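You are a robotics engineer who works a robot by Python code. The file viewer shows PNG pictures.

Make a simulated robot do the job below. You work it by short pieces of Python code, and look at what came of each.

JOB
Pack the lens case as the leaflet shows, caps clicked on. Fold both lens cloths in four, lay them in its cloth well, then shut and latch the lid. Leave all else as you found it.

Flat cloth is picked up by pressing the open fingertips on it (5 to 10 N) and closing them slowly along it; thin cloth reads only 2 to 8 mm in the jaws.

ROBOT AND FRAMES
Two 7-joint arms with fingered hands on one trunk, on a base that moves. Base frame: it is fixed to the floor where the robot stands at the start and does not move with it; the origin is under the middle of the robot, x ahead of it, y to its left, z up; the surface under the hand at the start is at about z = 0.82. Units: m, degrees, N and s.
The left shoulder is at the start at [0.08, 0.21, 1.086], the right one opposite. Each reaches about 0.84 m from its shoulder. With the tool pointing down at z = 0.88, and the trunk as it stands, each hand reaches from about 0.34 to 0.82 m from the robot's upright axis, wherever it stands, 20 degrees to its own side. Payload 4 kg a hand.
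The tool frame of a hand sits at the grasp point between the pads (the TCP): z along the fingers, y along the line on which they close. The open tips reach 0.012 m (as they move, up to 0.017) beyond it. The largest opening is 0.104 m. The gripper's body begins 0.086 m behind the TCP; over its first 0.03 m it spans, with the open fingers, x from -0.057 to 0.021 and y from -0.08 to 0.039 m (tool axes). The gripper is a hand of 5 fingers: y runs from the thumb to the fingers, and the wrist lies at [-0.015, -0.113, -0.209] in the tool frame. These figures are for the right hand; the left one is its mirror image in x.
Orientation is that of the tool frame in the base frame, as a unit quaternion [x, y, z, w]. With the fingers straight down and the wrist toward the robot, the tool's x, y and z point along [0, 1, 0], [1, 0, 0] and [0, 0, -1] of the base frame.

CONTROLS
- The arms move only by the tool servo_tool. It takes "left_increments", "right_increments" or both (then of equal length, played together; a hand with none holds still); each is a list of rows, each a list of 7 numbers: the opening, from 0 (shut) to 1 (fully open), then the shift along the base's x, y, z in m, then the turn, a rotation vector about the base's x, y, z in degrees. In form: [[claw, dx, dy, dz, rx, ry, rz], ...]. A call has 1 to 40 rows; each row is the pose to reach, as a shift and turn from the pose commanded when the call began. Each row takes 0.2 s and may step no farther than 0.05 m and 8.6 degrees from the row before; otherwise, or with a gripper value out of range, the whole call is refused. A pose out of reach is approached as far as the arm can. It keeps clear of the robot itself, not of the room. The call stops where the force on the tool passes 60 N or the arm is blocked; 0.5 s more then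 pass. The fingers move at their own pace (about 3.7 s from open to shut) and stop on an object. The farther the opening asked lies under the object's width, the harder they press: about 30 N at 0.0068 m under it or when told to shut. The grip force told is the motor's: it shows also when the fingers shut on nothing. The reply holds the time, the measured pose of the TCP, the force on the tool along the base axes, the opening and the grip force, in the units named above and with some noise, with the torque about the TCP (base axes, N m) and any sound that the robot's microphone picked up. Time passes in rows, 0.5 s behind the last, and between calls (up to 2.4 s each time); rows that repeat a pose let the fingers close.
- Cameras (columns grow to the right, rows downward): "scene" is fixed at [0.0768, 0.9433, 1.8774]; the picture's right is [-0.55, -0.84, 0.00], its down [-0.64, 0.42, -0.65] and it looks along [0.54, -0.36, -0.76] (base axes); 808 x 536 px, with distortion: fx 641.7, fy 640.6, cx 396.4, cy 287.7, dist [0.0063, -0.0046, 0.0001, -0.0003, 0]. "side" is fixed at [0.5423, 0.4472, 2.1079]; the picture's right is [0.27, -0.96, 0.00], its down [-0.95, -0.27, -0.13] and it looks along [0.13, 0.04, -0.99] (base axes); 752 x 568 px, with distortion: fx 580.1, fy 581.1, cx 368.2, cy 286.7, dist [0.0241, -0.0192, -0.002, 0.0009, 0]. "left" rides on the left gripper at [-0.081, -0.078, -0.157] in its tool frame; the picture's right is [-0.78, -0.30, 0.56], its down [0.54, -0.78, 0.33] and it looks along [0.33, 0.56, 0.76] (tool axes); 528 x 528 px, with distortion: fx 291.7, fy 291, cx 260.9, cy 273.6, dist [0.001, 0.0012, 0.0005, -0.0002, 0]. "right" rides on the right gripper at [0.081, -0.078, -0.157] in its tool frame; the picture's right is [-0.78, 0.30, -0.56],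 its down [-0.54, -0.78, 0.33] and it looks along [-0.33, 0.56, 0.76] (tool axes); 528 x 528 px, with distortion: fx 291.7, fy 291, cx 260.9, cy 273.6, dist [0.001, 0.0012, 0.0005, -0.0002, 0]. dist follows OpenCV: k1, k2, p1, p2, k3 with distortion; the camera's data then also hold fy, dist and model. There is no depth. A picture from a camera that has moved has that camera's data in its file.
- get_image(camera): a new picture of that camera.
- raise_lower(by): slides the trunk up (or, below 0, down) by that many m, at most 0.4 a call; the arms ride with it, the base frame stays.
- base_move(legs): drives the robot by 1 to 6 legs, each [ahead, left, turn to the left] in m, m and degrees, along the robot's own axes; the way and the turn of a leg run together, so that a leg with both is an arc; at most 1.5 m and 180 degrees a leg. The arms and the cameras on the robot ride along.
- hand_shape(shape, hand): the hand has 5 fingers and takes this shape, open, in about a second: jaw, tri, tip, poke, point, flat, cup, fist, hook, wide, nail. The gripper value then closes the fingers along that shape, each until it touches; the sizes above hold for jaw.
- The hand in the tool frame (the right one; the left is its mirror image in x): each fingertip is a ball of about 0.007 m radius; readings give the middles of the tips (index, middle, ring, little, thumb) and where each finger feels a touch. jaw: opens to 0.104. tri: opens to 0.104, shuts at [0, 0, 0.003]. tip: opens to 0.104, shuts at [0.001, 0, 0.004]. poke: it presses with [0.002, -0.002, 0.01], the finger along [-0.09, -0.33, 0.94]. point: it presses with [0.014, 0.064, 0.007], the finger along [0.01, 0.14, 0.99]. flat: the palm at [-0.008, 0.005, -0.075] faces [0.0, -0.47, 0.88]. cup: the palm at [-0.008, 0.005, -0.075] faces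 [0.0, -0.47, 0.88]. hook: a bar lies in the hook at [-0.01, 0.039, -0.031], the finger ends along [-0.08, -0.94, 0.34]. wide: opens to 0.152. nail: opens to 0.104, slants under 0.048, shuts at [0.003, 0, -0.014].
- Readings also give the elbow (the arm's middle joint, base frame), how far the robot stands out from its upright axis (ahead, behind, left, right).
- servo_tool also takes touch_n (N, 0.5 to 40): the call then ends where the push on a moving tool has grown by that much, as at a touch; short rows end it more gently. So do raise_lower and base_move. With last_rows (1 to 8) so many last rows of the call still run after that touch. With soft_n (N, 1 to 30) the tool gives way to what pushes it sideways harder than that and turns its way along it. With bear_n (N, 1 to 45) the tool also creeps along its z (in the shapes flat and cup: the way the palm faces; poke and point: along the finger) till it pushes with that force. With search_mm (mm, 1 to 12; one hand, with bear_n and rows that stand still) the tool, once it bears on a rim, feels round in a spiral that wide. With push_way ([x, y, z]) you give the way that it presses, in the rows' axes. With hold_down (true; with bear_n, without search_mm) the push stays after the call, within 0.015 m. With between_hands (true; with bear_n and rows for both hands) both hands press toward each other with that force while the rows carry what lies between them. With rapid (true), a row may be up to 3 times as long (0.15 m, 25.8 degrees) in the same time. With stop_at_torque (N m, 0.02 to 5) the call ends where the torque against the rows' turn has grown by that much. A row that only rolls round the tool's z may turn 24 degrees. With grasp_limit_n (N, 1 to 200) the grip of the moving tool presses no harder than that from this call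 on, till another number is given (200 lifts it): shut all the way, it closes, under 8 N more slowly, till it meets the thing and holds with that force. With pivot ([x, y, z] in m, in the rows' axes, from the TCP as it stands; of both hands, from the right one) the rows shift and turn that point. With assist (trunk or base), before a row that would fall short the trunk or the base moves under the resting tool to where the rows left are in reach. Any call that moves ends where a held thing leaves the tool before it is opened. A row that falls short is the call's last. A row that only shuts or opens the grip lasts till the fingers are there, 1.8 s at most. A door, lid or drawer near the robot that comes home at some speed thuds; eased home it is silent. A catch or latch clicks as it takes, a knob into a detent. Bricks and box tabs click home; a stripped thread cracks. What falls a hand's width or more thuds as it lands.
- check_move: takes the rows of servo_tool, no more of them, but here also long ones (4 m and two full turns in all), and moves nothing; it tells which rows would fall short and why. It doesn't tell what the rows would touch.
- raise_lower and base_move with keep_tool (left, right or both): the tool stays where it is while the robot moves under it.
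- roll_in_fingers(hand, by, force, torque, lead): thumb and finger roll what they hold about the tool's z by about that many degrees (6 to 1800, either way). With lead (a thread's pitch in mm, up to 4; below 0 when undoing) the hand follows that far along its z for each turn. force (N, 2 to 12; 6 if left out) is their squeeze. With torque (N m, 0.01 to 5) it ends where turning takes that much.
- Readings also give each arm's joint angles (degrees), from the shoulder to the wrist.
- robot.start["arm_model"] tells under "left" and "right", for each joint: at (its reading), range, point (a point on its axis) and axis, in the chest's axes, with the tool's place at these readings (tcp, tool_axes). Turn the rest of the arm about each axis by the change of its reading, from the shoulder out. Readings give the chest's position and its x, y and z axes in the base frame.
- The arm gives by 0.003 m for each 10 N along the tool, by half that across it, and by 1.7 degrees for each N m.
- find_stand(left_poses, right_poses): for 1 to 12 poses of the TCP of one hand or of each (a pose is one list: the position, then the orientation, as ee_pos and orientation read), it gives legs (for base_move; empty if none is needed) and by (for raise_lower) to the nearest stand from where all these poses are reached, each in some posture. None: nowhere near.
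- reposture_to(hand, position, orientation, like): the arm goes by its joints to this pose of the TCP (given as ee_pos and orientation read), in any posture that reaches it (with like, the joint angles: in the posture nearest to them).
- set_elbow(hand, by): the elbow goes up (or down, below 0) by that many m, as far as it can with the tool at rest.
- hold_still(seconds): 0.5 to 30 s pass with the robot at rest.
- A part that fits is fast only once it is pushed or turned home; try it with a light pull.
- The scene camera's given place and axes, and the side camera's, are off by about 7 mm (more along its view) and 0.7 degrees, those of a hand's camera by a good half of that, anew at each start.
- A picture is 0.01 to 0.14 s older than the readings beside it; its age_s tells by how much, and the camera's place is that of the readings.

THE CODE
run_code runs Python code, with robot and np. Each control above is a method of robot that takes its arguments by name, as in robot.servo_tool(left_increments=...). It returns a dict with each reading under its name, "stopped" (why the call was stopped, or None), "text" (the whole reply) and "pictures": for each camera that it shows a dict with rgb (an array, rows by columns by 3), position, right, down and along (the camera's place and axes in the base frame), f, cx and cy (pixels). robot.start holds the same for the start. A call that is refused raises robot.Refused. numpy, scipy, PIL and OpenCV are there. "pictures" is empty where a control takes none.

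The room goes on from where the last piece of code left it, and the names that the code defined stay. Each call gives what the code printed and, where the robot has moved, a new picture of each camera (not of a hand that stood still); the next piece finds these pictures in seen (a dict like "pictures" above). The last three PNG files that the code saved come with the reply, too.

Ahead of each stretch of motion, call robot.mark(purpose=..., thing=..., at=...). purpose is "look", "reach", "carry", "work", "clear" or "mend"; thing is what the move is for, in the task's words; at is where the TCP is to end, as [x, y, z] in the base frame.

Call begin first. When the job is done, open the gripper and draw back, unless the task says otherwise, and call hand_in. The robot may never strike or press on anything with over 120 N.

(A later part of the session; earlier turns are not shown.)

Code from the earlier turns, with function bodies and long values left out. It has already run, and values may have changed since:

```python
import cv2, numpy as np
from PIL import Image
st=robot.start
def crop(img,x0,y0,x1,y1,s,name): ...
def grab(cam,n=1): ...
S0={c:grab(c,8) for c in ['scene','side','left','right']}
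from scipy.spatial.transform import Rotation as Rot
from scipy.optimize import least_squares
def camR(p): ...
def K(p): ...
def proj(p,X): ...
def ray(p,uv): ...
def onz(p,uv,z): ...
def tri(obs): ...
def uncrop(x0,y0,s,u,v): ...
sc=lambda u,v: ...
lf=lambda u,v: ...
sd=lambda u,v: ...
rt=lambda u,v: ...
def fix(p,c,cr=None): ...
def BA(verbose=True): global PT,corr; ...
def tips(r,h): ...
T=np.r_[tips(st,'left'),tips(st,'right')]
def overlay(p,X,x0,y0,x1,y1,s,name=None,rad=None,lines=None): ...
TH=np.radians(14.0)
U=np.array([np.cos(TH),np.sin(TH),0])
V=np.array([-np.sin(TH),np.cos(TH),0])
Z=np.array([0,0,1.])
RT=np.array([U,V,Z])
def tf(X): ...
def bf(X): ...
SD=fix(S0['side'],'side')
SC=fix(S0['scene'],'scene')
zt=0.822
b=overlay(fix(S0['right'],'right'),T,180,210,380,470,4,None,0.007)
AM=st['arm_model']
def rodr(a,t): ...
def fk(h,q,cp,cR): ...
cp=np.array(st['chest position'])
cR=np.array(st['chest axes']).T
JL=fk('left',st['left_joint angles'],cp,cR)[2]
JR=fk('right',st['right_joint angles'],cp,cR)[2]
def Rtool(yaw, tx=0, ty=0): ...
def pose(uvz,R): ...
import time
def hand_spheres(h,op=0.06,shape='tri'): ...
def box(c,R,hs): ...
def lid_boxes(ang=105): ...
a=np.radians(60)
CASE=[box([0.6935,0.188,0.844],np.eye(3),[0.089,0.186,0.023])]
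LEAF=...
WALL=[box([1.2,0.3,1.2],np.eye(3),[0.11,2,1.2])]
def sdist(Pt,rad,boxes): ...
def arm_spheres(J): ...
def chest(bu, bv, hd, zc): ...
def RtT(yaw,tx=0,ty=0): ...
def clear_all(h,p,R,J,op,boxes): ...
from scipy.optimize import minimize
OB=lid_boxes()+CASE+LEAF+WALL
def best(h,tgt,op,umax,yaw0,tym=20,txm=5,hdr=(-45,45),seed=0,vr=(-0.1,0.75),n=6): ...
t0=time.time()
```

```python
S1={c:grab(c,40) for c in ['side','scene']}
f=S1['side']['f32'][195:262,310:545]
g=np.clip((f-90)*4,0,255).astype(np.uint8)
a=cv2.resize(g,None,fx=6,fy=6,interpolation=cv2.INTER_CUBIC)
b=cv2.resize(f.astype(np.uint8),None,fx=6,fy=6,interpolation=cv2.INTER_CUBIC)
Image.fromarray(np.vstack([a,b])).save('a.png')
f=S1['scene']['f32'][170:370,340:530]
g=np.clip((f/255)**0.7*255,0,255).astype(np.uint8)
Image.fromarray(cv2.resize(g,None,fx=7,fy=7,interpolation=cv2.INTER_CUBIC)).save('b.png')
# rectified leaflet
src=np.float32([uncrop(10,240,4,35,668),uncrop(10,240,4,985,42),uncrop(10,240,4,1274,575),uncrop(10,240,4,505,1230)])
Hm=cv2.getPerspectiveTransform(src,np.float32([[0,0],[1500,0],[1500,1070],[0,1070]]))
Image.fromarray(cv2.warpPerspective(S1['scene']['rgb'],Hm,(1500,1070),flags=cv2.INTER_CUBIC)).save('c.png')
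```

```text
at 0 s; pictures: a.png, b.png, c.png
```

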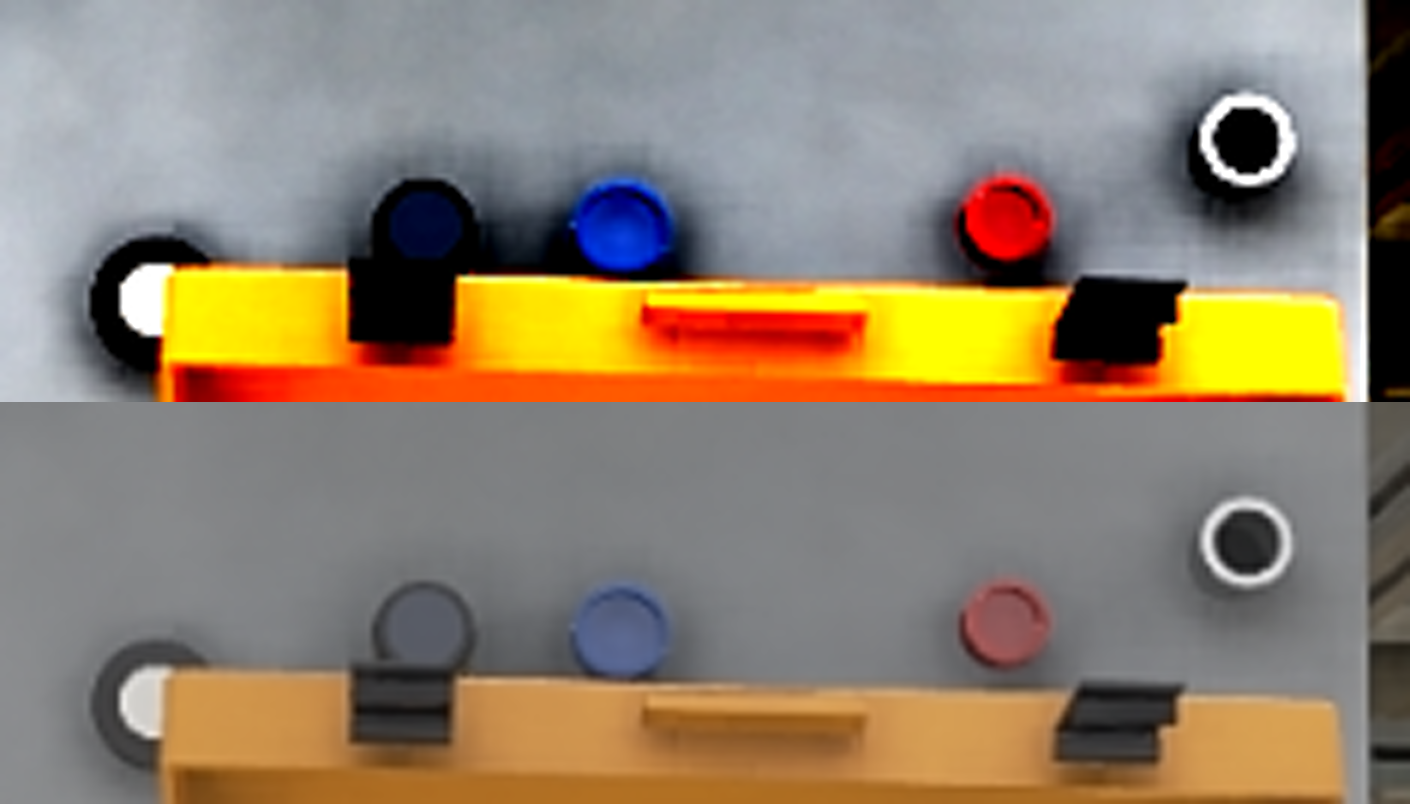

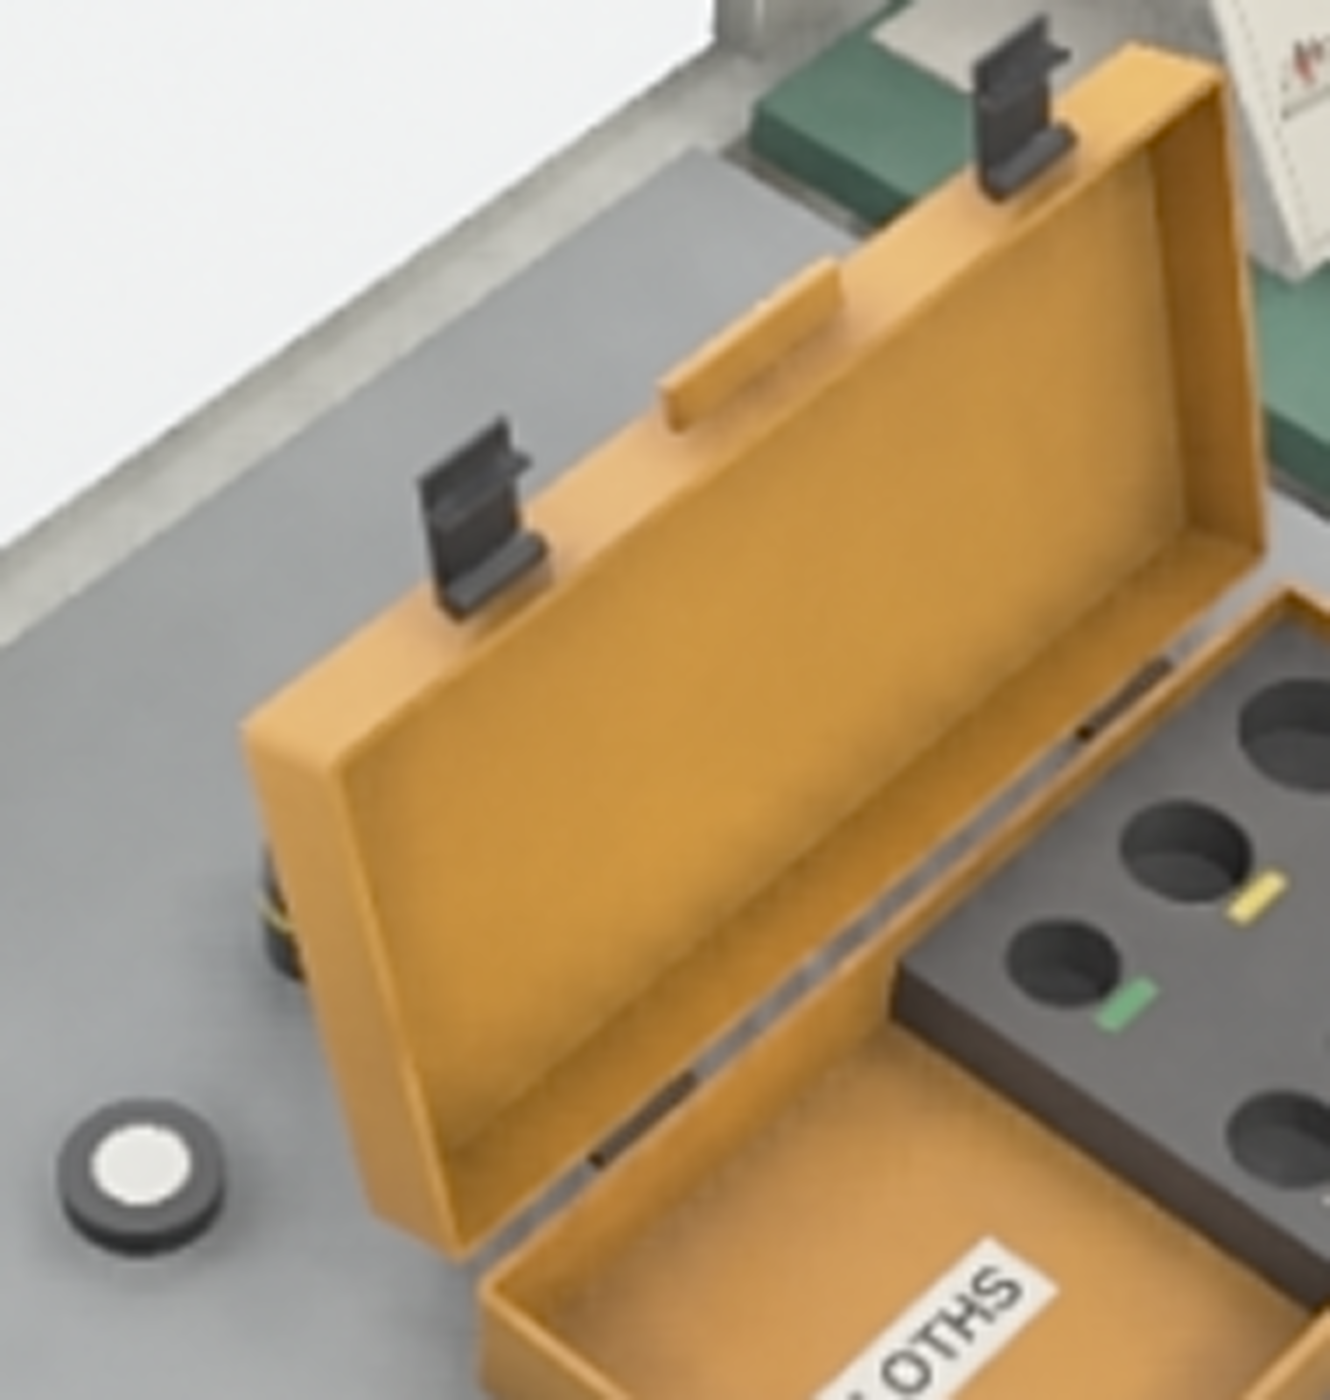

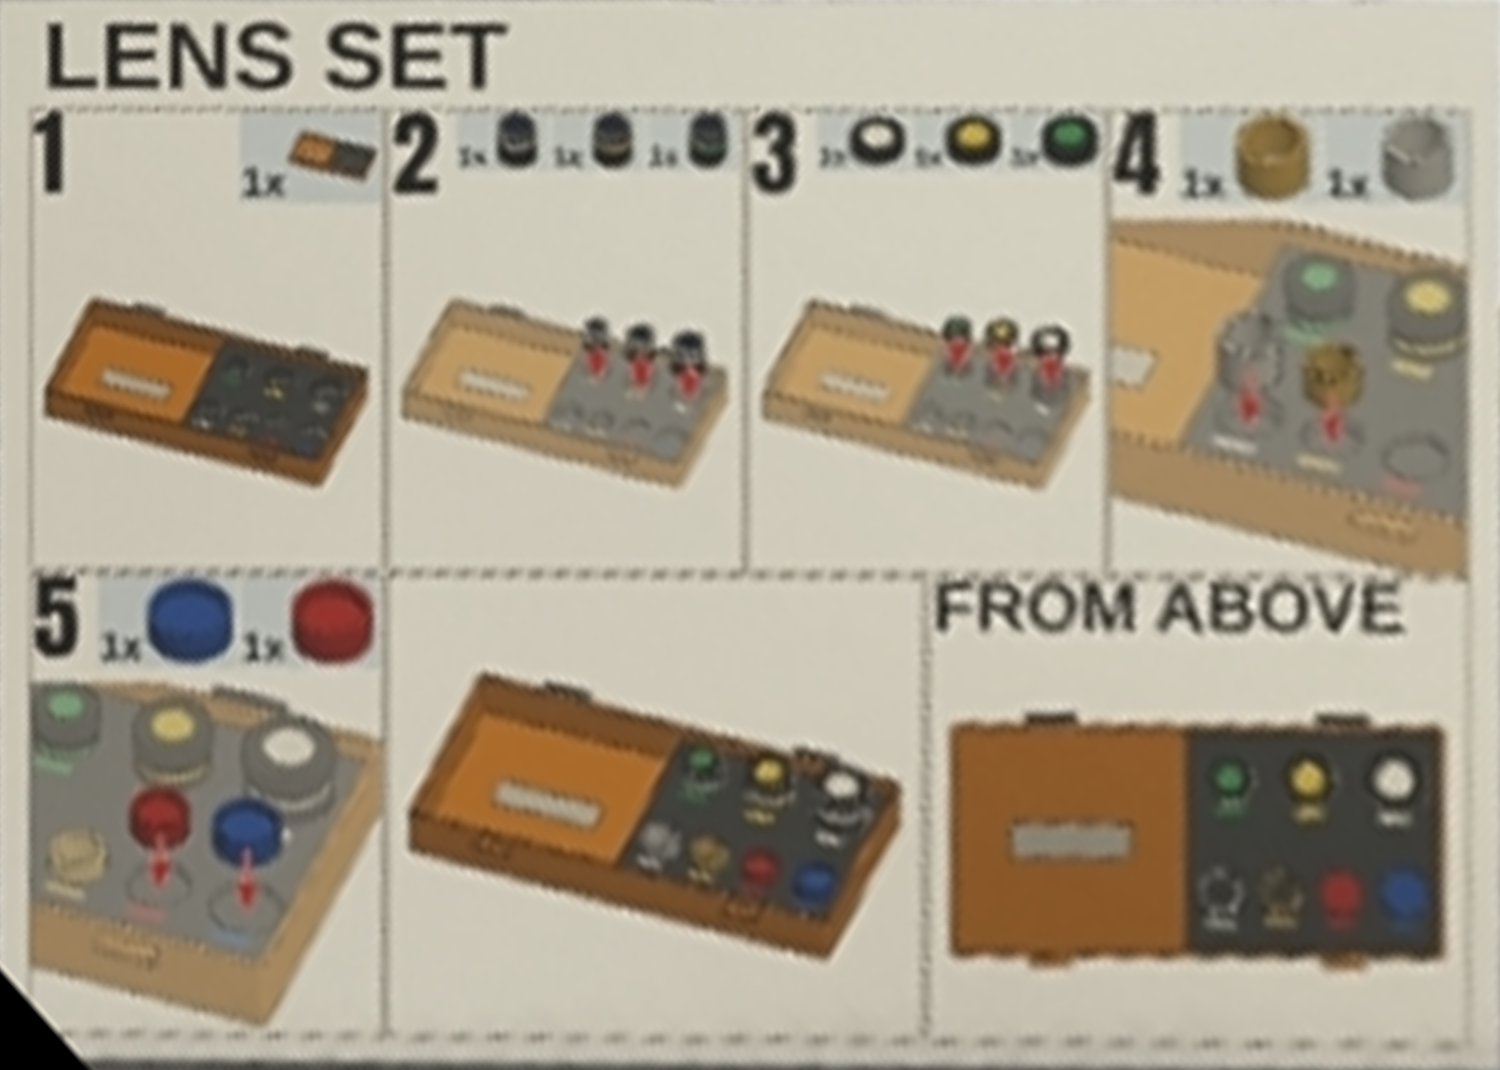

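```python
from scipy.ndimage import map_coordinates, gaussian_filter
def rect(p,c,half,res=0.0002,z=None):
    # top view (table frame) of the plane z about c=(u,v,z): up = +u, left = +v
    n=int(round(2*half/res));g=half-(np.arange(n)+0.5)*res
    uu,vv=np.meshgrid(c[0]+g,c[1]+g,indexing='ij')
    uv=proj(p,bf(np.stack([uu.ravel(),vv.ravel(),np.full(uu.size,c[2])],1))).reshape(n,n,2).astype(np.float32)
    return cv2.remap(p['rgb'],uv[...,0],uv[...,1],cv2.INTER_CUBIC)
def circ(c,r,n=72,a0=0,a1=360):
    a=np.radians(np.linspace(a0,a1,n)); return bf(np.stack([c[0]+r*np.cos(a),c[1]+r*np.sin(a),np.full(n,c[2])],1))
def fitcirc(p,c,r,w=0.003,sign=0,arcs=((0,360),),fixr=False,ch=None,it=3):
    # edge fit of a level circle; sign=+1: brighter outside
    img=p.get('f32',p['rgb']).astype(np.float32); img=img.mean(2) if ch is None else img@np.array(ch,np.float32)
    c=np.array(c,float)
    a=np.radians(np.concatenate([np.arange(a0,a1,4.) for a0,a1 in arcs]))
    for k in range(it):
        rr=r+np.linspace(-w,w,61)
        Pt=np.stack([c[0]+np.outer(np.cos(a),rr),c[1]+np.outer(np.sin(a),rr),np.full((len(a),61),c[2])],2)
        uv=proj(p,bf(Pt.reshape(-1,3)))
        I=map_coordinates(img,[uv[:,1],uv[:,0]],order=3,mode='nearest').reshape(len(a),61)
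        G=np.gradient(gaussian_filter(I,(0.7,2.0),mode='nearest'),axis=1); G=np.abs(G) if sign==0 else G*sign
        j=G.argmax(1);wt=np.clip(G.max(1)/np.percentile(G.max(1),70),0,1)*((j>0)&(j<60))
        E=Pt[np.arange(len(a)),j,:2]
        s=least_squares(lambda x:wt*(np.linalg.norm(E-x[:2],axis=1)-(r if fixr else x[2])),[c[0],c[1],r],loss='cauchy',f_scale=0.0003)
        c[:2]=s.x[:2]; r=r if fixr else s.x[2]; w=max(w*0.7,0.0012)
    return c,r,np.median(np.abs(s.fun))
SD=fix(S1['side'],'side');SC=fix(S1['scene'],'scene');LF=fix(S0['left'],'left')
WELL={}
for k,uv,r in [('green',sd(834,603),0.0168),('yel',sd(970,607),0.0198),('white',sd(1118,611),0.023),('silver',sd(815,801),0.0175),('brass',sd(919,805),0.0155),('red',sd(1024,807),0.0165),('blue',sd(1136,811),0.019)]:
    c=tf(onz(SD,uv,0.8553))
    out=[fitcirc(p,c,r,sign=1) for p in (SD,SC,LF)]
    WELL[k]=(out[0][0],out[0][1]); print(k,[(o[0][:2],round(o[1]*2000,1),round(o[2]*1000,2)) for o in out])
for k,c,r,sg in[('glens',[0.5549,0.0105,0.859],0.014,0),('ylens',[0.9191,0.2907,0.865],0.018,1),('blue',[0.9285,0.2166,0.834],0.018,0),('red',[0.9349,0.0724,0.834],0.016,0),('ycap',[0.7876,0.4911,0.835],0.021,1),('brass',[0.5204,0.1918,0.8425],0.015,-1),('silver',[0.9645,-0.015,0.846],0.017,-1)]:
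    print(k,fitcirc(SD,c,r,sign=sg))
print('legs',tf(onz(SC,(568,500),0.0)),tf(onz(SC,(575,501),0.0)))
crop(S1['scene']['rgb'],490,290,690,536,5,'a.png')
crop(S1['side']['rgb'],500,160,600,520,3,'b.png')
```

```text
green [(array([0.7413, 0.164 ]), np.float64(33.9), np.float64(0.1)), (array([0.7414, 0.1639]), np.float64(33.9), np.float64(0.1)), (array([0.7418, 0.1638]), np.float64(33.8), np.float64(0.1))]
yel [(array([0.7411, 0.1051]), np.float64(39.8), np.float64(0.1)), (array([0.7414, 0.1047]), np.float64(39.9), np.float64(0.12)), (array([0.7416, 0.105 ]), np.float64(40.0), np.float64(0.1))]
white [(array([0.741 , 0.0412]), np.float64(46.7), np.float64(0.13)), (array([0.7412, 0.0404]), np.float64(47.1), np.float64(0.16)), (array([0.7413, 0.0408]), np.float64(47.1), np.float64(0.11))]
silver [(array([0.6554, 0.171 ]), np.float64(34.9), np.float64(0.13)), (array([0.6552, 0.1715]), np.float64(35.0), np.float64(0.13)), (array([0.6554, 0.1711]), np.float64(34.9), np.float64(0.1))]
brass [(array([0.6552, 0.1261]), np.float64(31.3), np.float64(0.11)), (array([0.6549, 0.1263]), np.float64(31.1), np.float64(0.13)), (array([0.6553, 0.1262]), np.float64(31.3), np.float64(0.12))]
red [(array([0.6554, 0.081 ]), np.float64(33.5), np.float64(0.11)), (array([0.6551, 0.0815]), np.float64(33.5), np.float64(0.13)), (array([0.655 , 0.0813]), np.float64(33.4), np.float64(0.08))]
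blue [(array([0.655, 0.033]), np.float64(38.3), np.float64(0.14)), (array([0.6569, 0.0327]), np.float64(42.4), np.float64(0.18)), (array([0.6549, 0.0334]), np.float64(38.4), np.float64(0.09))]
glens (array([0.5545, 0.0128, 0.859 ]), np.float64(0.015850220441653257), np.float64(0.00013331580042737678))
ylens (array([0.9181, 0.2907, 0.865 ]), np.float64(0.019178798045890344), np.float64(0.0001708373431980529))
blue (array([0.927 , 0.2165, 0.834 ]), np.float64(0.016738042002629742), np.float64(0.00016130564957415208))
red (array([0.9343, 0.0728, 0.834 ]), np.float64(0.014363467474483152), np.float64(0.00012709381414026933))
ycap (array([0.7863, 0.4901, 0.835 ]), np.float64(0.021307027260352284), np.float64(0.0002324294572556436))
brass (array([0.5205, 0.1921, 0.8425]), np.float64(0.014324724497195596), np.float64(0.00010379801117019846))
silver (array([ 0.9647, -0.0145,  0.846 ]), np.float64(0.016512164238116016), np.float64(9.764597239134333e-05))
legs [ 0.4775 -0.0153 -0.    ] [ 0.4606 -0.0271  0.    ]
at 0 s; pictures: a.png, b.png
```

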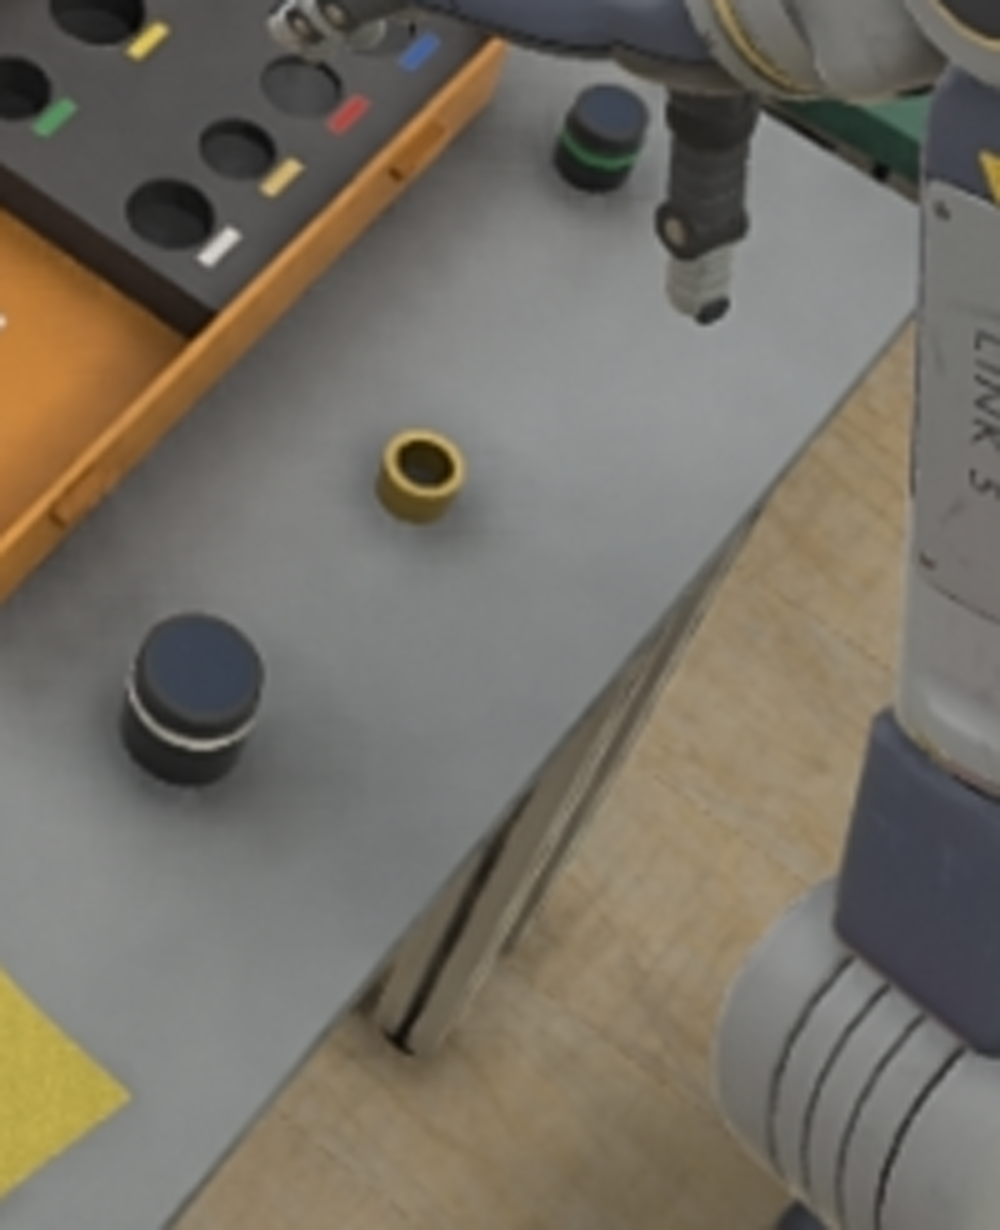

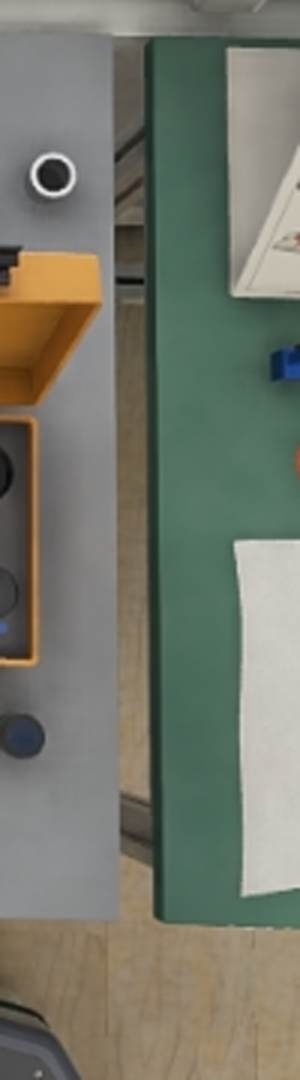

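```python
LAST={'r':st}
CMD={h:[np.array(st[h+'_ee_pos']),Rot.from_quat(st[h+'_orientation']).as_matrix()] for h in('left','right')}
CLAW={'left':1.0,'right':1.0}
def meas(h,r=None):
    r=r or LAST['r']; return np.array(r[h+'_ee_pos']),Rot.from_quat(r[h+'_orientation']).as_matrix()
def sync(h): CMD[h]=list(meas(h))
def yawof(R):
    y=RT@R[:,1]; return np.degrees(np.arctan2(y[1],y[0]))
def show(r,hs=('left','right'),tip=False):
    print('t',r.get('t'),'stopped:',r.get('stopped'))
    for h in hs:
        if h+'_ee_pos' not in r: continue
        p,R=meas(h,r)
        print(' ',h,'uvz',tf(p),'cmd',tf(CMD[h][0]),'yaw %.1f'%yawof(R),'z',np.round(RT@R[:,2],3),'F',np.round(tf(r[h+'_wrist_force']),1),'T',r[h+'_torque'],'open',r[h+'_opening'],'grip',r[h+'_gripper_force'],'q',r[h+'_joint angles'])
        if tip: print('    tips',r[h+'_fingertips'])
    known=('t:','left_ee','left_or','left_wr','left_to','left_op','left_gr','left_sh','left_fingertips','left_jo','left_el','right_ee','right_or','right_wr','right_to','right_op','right_gr','right_sh','right_fingertips','right_jo','right_el','trunk tr','robot x','stands','chest')
    for l in r['text'].split('\n'):
        if not l.startswith(known): print('  |',l)
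def upd(r):
    d=dict(LAST['r']); d.update(r); LAST['r']=d; return r
robot.mark(purpose='reach',thing='white-banded lens',at=list(bf([0.5238,0.3371,0.868])))
r=upd(robot.hand_shape(shape='tri',hand='left'))
print(r['text'])
```

```text
t: 0.9
left_ee_pos: [0.3998, 0.422, 1.1776]
left_orientation: [0.706, 0.708, -0.001, -0.002]
left_wrist_force: [-0.4, 0.5, 0.0]
left_torque: [-0.15, -0.03, -0.12]
left_opening: 0.1018
left_gripper_force: 0.1
left_shape: tri
left_fingertips: [[-0.0092, 0.0576, 0.0033], [0.0092, 0.0591, 0.0033], [0.0249, -0.0079, -0.0515], [0.0365, -0.0083, -0.0543], [-0.0007, -0.0583, 0.0015]]
left_joint angles: [74.3, 101.2, -29.0, 81.5, 85.4, -115.4, 9.6]
left_elbow: [0.151, 0.499, 1.127]
right_ee_pos: [0.6044, 0.0057, 1.1958]
right_orientation: [0.707, 0.707, -0.001, 0.0]
right_wrist_force: [-0.1, -0.5, 0.1]
right_torque: [0.11, -0.01, 0.02]
right_opening: 0.1037
right_gripper_force: 0.0
right_shape: jaw
right_fingertips: [[0.0056, 0.0587, 0.0032], [-0.0115, 0.0587, 0.0039], [-0.028, 0.0589, 0.0007], [-0.0426, 0.0572, -0.0193], [0.0007, -0.0586, 0.0017]]
right_joint angles: [-18.4, 107.9, -19.7, 37.3, 8.4, -109.6, 23.6]
right_elbow: [0.358, -0.124, 1.16]
trunk travel left (down, up): [-0.461, 0.379]
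robot x, y, heading: [-0.0016, -0.0007, -0.1]
stands out: [0.68, 0.27, 0.56, 0.29]
chest position: [0.0028, 0.0017, 1.0855]
chest axes: [[1.0, 0.0, -0.0026], [0.0, 1.0, -0.0016], [0.0026, 0.0016, 1.0]]
at 1 s; pictures: scene, side
```

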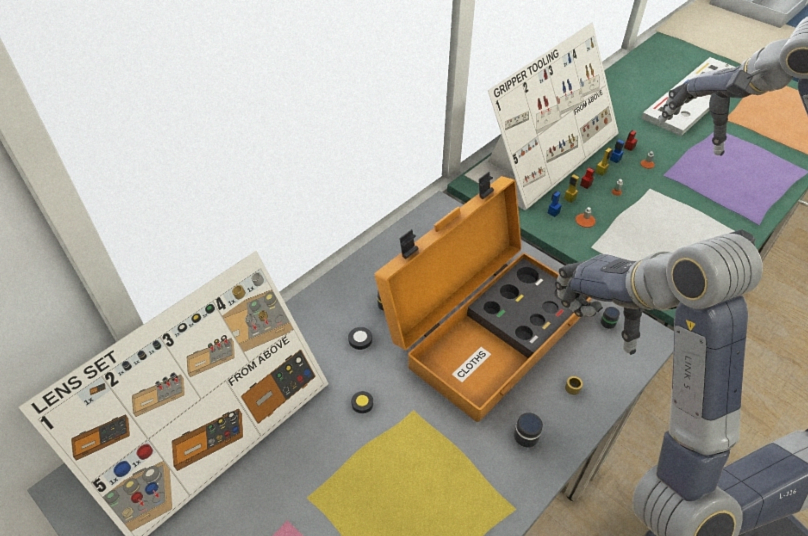

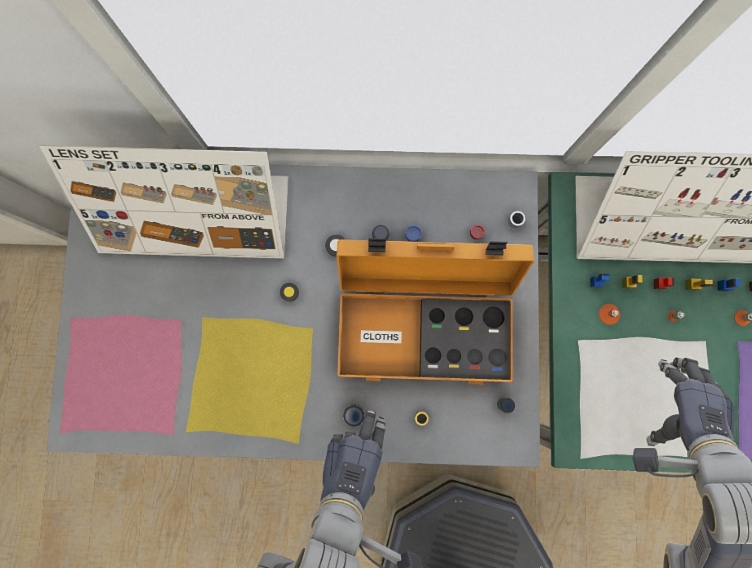

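```python
from scipy.spatial.transform import Slerp
def path_poses(start,wps,vmax=0.035,wmax=7.0,blend=0.04,ease=True,nmin=1):
    # start=(p,R); wps=[(p,R),...] in base frame -> list of poses, rounded corners, eased ends
    Ps=[np.array(start[0],float)]+[np.array(w[0],float) for w in wps]
    Rs=[start[1]]+[w[1] for w in wps]
    segl=[max(np.linalg.norm(Ps[i+1]-Ps[i])/vmax,np.degrees(Rot.from_matrix(Rs[i+1]@Rs[i].T).magnitude())/wmax,1e-3) for i in range(len(wps))]
    s=np.r_[0,np.cumsum(segl)];N=600;g=np.linspace(0,s[-1],N)
    Pd=np.stack([np.interp(g,s,[p[k] for p in Ps]) for k in range(3)],1)
    Q=Slerp(s,Rot.from_matrix(Rs))(g).as_quat()
    for i in range(1,N):
        if Q[i]@Q[i-1]<0: Q[i]*=-1
    if len(wps)>1 and blend>0:
        w=int(min(blend/vmax,min(segl[0],segl[-1])*0.9)/s[-1]*N)
        if w>=1:
            def sm(A):
                E=np.r_[2*A[0]-A[w:0:-1],A,2*A[-1]-A[-2:-w-2:-1]]
                return np.stack([np.convolve(E[:,k],np.ones(2*w+1)/(2*w+1),'valid') for k in range(A.shape[1])],1)
            Pd=sm(Pd);Q=sm(Q)
    L=s[-1]
    if ease:
        n=max(int(np.ceil(L+1.5)),nmin) if L>0.3 else max(1,nmin)
        t=np.arange(1,n+1)-0.5;v=np.minimum(1,np.minimum(t,n-t)/1.5+0.1);f=np.cumsum(v)/v.sum()
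    else:
        n=max(int(np.ceil(L)),nmin);f=np.arange(1,n+1)/n
    out=[]
    for x in f:
        k=x*(N-1);i=min(int(k),N-2);a=k-i
        q=Q[i]*(1-a)+Q[i+1]*a
        out.append((Pd[i]*(1-a)+Pd[i+1]*a,Rot.from_quat(q/np.linalg.norm(q)).as_matrix()))
    return out
def mkrows(h,poses,claw):
    p0,R0=CMD[h];cl=claw if hasattr(claw,'__len__') else [claw]*len(poses)
    return [[float(c)]+[float(x) for x in p-p0]+[float(x) for x in np.degrees(Rot.from_matrix(R@R0.T).as_rotvec())] for (p,R),c in zip(poses,cl)]
def play(plan,check=True,quiet=False,**kw):
    # plan: {hand:(poses,claw)}
    n=max(len(v[0]) for v in plan.values());args={};fin={}
    for h,(poses,claw) in plan.items():
        claw=CLAW[h] if claw is None else claw
        cl=list(claw) if hasattr(claw,'__len__') else [claw]*len(poses)
        poses=list(poses)+[poses[-1]]*(n-len(poses));cl=cl+[cl[-1]]*(n-len(cl))
        args[h+'_increments']=mkrows(h,poses,cl);fin[h]=(poses[-1],cl[-1])
    if check:
        c=robot.check_move(**args)
        if 'every row is in reach' not in c['text']:
            print('CHECK:',c['text'])
            if check!='warn': raise RuntimeError('not in reach')
    r=upd(robot.servo_tool(**args,**kw))
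    for h,(ps,cl) in fin.items():
        CLAW[h]=cl
        if r['stopped'] or any(k in kw for k in('bear_n','soft_n','pivot')): sync(h)
        else: CMD[h]=[ps[0].copy(),ps[1].copy()]
    if not quiet: show(r,list(plan))
    return r
def W(u,v,z,yaw=0,tx=0,ty=0): return (bf([u,v,z]),Rtool(yaw,tx,ty))
def go(h,wps,claw=None,hold=0,vmax=0.035,wmax=7.0,blend=0.04,ease=True,nmin=1,**kw):
    ps=path_poses(CMD[h],wps,vmax,wmax,blend,ease,nmin);ps+= [ps[-1]]*hold
    return play({h:(ps,claw)},**kw)
def cl(op): return float(np.clip(op/0.104,0,1))
SD=fix(grab('side',8),'side')
print(fitcirc(SD,[0.5238,0.3371,0.871],0.021,sign=1))
r=go('left',[W(0.5238,0.3371,0.915,-25)],cl(0.066))
print(r['left_fingertips'])
L1=grab('left',6)
overlay(fix(L1,'left'),tips(r,'left'),130,130,528,528,3,'a.png',0.007,[circ([0.5238,0.3371,0.871],0.021),circ([0.5238,0.3371,0.822],0.022)]+[circ(c,r_) for c,r_ in WELL.values()]);
```

```text
(array([0.5248, 0.3374, 0.871 ]), np.float64(0.02165267873214947), np.float64(0.00018425560379038984))
t 3.9 stopped: None
  left uvz [0.5223 0.3367 0.916 ] cmd [0.5238 0.3371 0.915 ] yaw -24.7 z [-0.003  0.001 -1.   ] F [-0.7  0.8  0.4] T [-0.11, -0.32, 0.12] open 0.0657 grip 0.0 q [88.5, 65.5, -55.7, 97.6, 75.5, -88.5, -14.0]
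  | left joints allow a turn about the tool's z of: [110.0, -120.0]
[[-0.0092, 0.0399, 0.0042], [0.0087, 0.0396, 0.0049], [0.0251, -0.007, -0.0546], [0.0359, -0.0077, -0.062], [0.0003, -0.0414, 0.0025]]
at 4 s; pictures: scene, left, side, a.png
```

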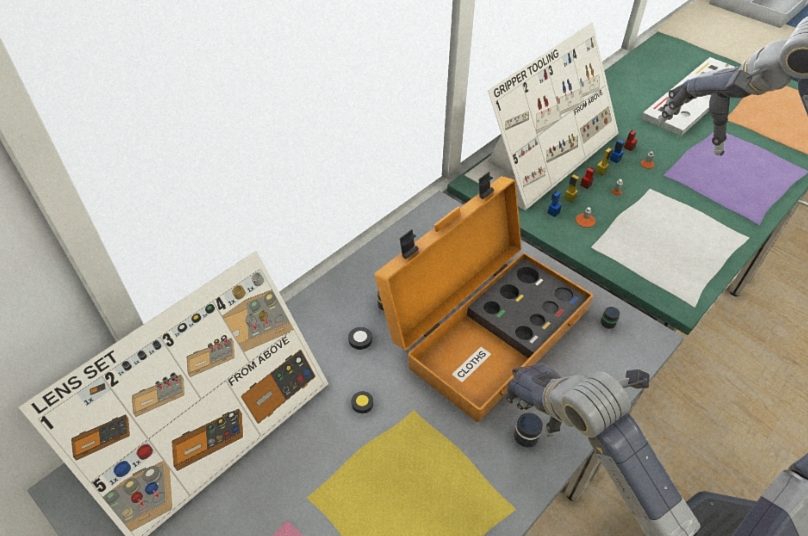

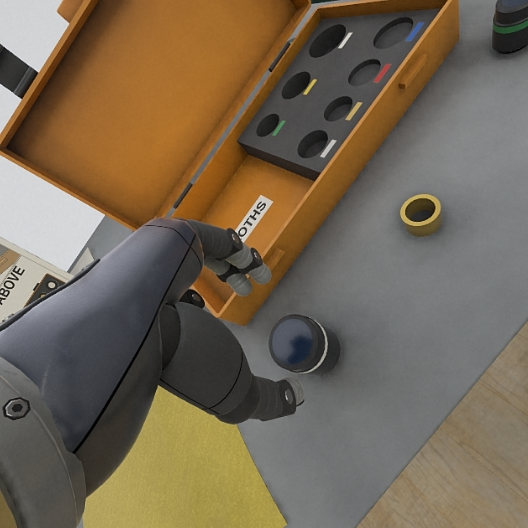

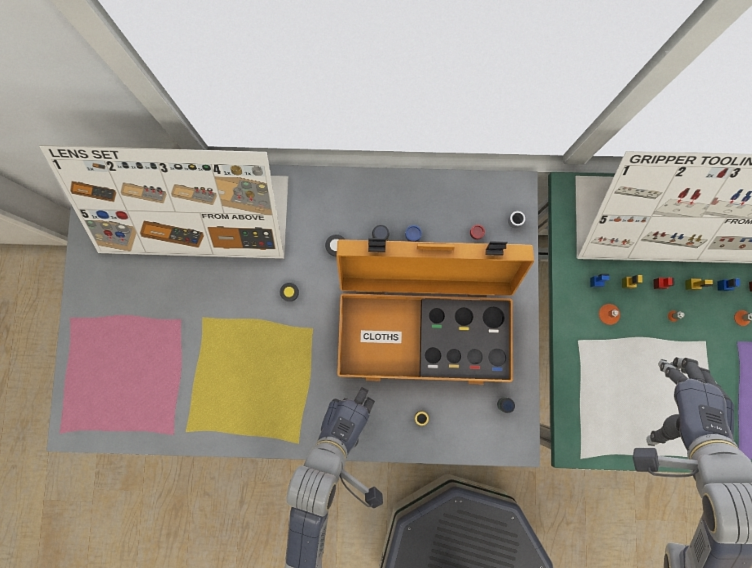

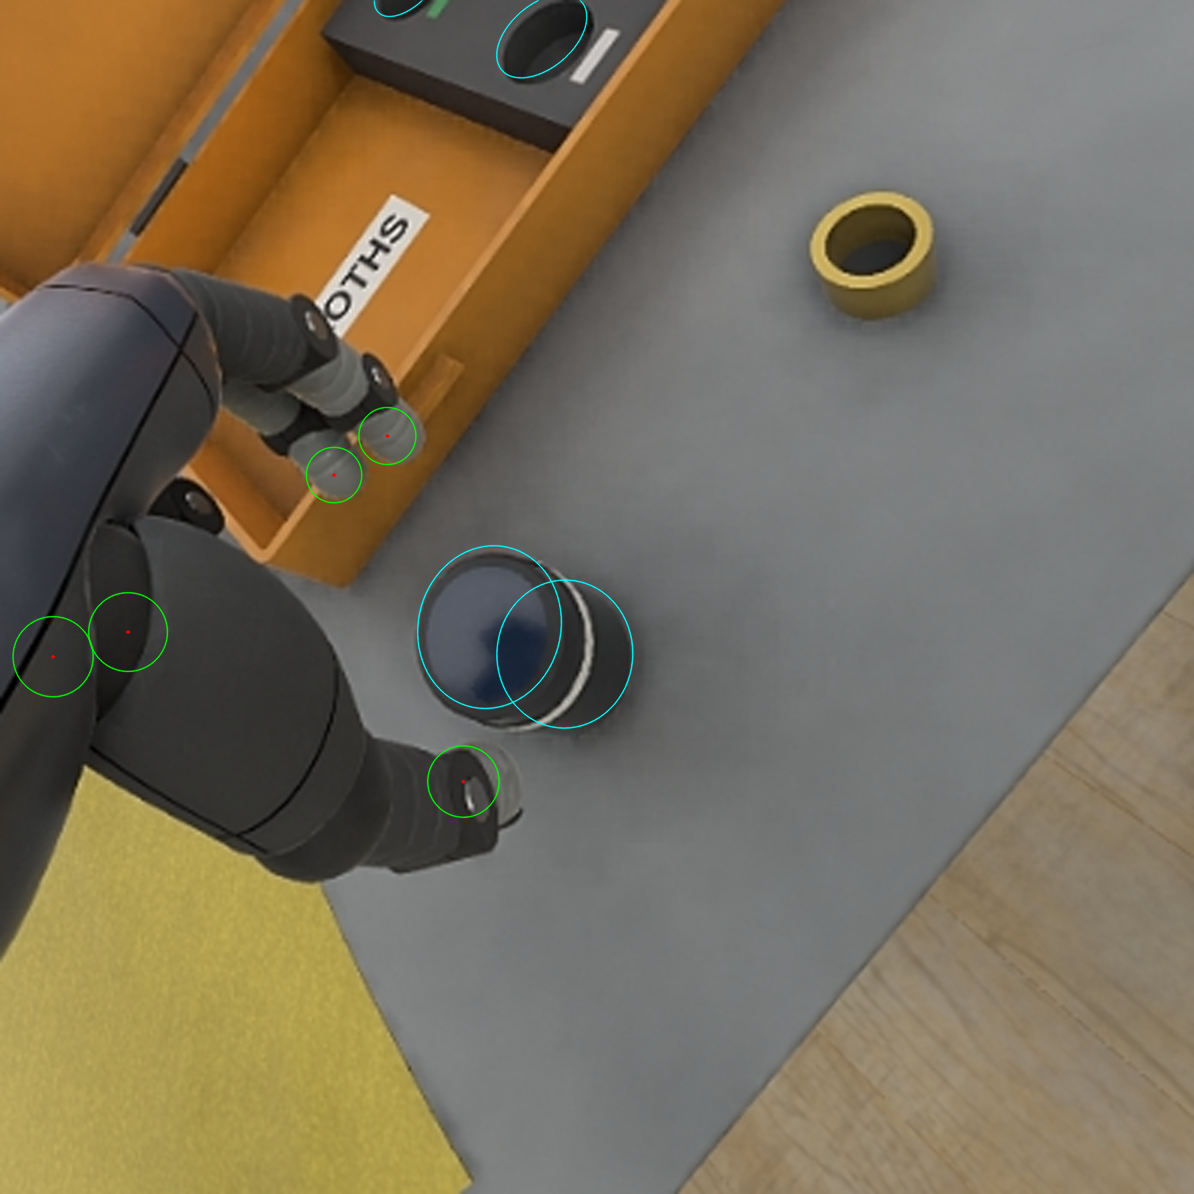

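```python
def grab(cam,n=1):
    ps=[robot.get_image(camera=cam)['pictures'][cam] for i in range(n)]
    p=dict(ps[-1]);p['f32']=np.mean([q['rgb'].astype(np.float32) for q in ps],0);p['rgb']=np.clip(p['f32']+0.5,0,255).astype(np.uint8)
    for k in('position','right','down','along'): p[k]=np.mean([q[k] for q in ps],0)
    p['pstd']=np.std([q['position'] for q in ps],0);p['cam']=cam
    return p
L1=grab('left',10);print(L1['pstd'])
SC1=grab('scene',16);SD1=grab('side',16)
for c in S0: S0[c]['cam']=c
FZ=0.8555
LABS={k:tf(v) for k,v in PT.items() if k.startswith('lab')}
def label_obs(p,c):
    # centre of a label by its four edges
    img=p['f32'];n=81;g=np.linspace(-0.016,0.016,n)
    c=np.array(c,float)
    for it in range(3):
        uu,vv=np.meshgrid(c[0]+g[20:61],c[1]+g,indexing='ij')
        uv=proj(p,bf(np.stack([uu.ravel(),vv.ravel(),np.full(uu.size,c[2])],1)))
        if uv.min()<2 or uv[:,0].max()>img.shape[1]-3 or uv[:,1].max()>img.shape[0]-3: return None
        I=np.stack([map_coordinates(img[...,k],[uv[:,1],uv[:,0]],order=1).reshape(uu.shape) for k in range(3)],2)
        M=I.max(2);bg=np.median(np.r_[M[:,:4].ravel(),M[:,-4:].ravel()]);fg=np.percentile(M,92)
        if fg-bg<25: return None
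        w=np.clip((M-bg)/(fg-bg)*2-0.5,0,1)
        c[0]=(w*uu).sum()/w.sum();c[1]=(w*vv).sum()/w.sum()
    area=w.sum()*(g[1]-g[0])**2*1e6
    return c,area
VIEWS=[]
def feats(p0,skip=(),wells=True,verbose=True):
    p=fix(p0,p0['cam']);o={}
    for k,c in LABS.items():
        if k in skip: continue
        r=label_obs(p,c)
        if r and 135<r[1]<185 and np.linalg.norm(r[0]-c)<0.005: o[k]=proj(p,bf(r[0]))[0]
        if verbose and r: print(p0['cam'],k,np.round((r[0]-c)*1000,1),round(r[1]))
    return o
for p in (S0['left'],S0['right'],L1,SC1,SD1):
    o=feats(p); VIEWS.append([p,{k:(v,0.15) for k,v in o.items()}])
crop(L1['rgb'],240,280,380,420,8,'a.png')
crop(L1['rgb'],200,0,528,260,4,'b.png')
```

```text
[0. 0. 0.]
left lab_blue [0.2 0.3 0. ] 154
left lab_brass [0.  0.2 0. ] 132
left lab_green [0.3 0.3 0. ] 141
left lab_red [0.4 0.2 0. ] 151
left lab_silver [-0.   0.2  0. ] 129
left lab_white [0.8 0.2 0. ] 127
left lab_yel [0.3 0.3 0. ] 132
right lab_white [-0.1  0.1  0. ] 149
left lab_blue [-4.3  2.4  0. ] 143
left lab_brass [-4.5  2.1  0. ] 129
left lab_green [-4.4  1.6  0. ] 134
left lab_red [-4.1  2.4  0. ] 141
left lab_silver [-4.4  1.7  0. ] 126
left lab_white [-4.  2.  0.] 128
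left lab_yel [-4.3  1.7  0. ] 131
scene lab_blue [0.1 0.2 0. ] 167
scene lab_brass [0.  0.2 0. ] 141
scene lab_green [0.  0.3 0. ] 158
scene lab_red [ 0.4 -0.1  0. ] 169
scene lab_silver [-0.1  0.3  0. ] 137
scene lab_white [ 0.6 -0.4  0. ] 141
scene lab_yel [0.2 0.1 0. ] 142
side lab_blue [0.3 0.4 0. ] 168
side lab_brass [0.3 0.1 0. ] 137
side lab_green [0.1 0.3 0. ] 138
side lab_red [0.6 0.2 0. ] 161
side lab_silver [ 0.3 -0.3  0. ] 131
side lab_white [0.5 0.3 0. ] 126
side lab_yel [0.1 0.3 0. ] 137
at 4 s; pictures: a.png, b.png
```

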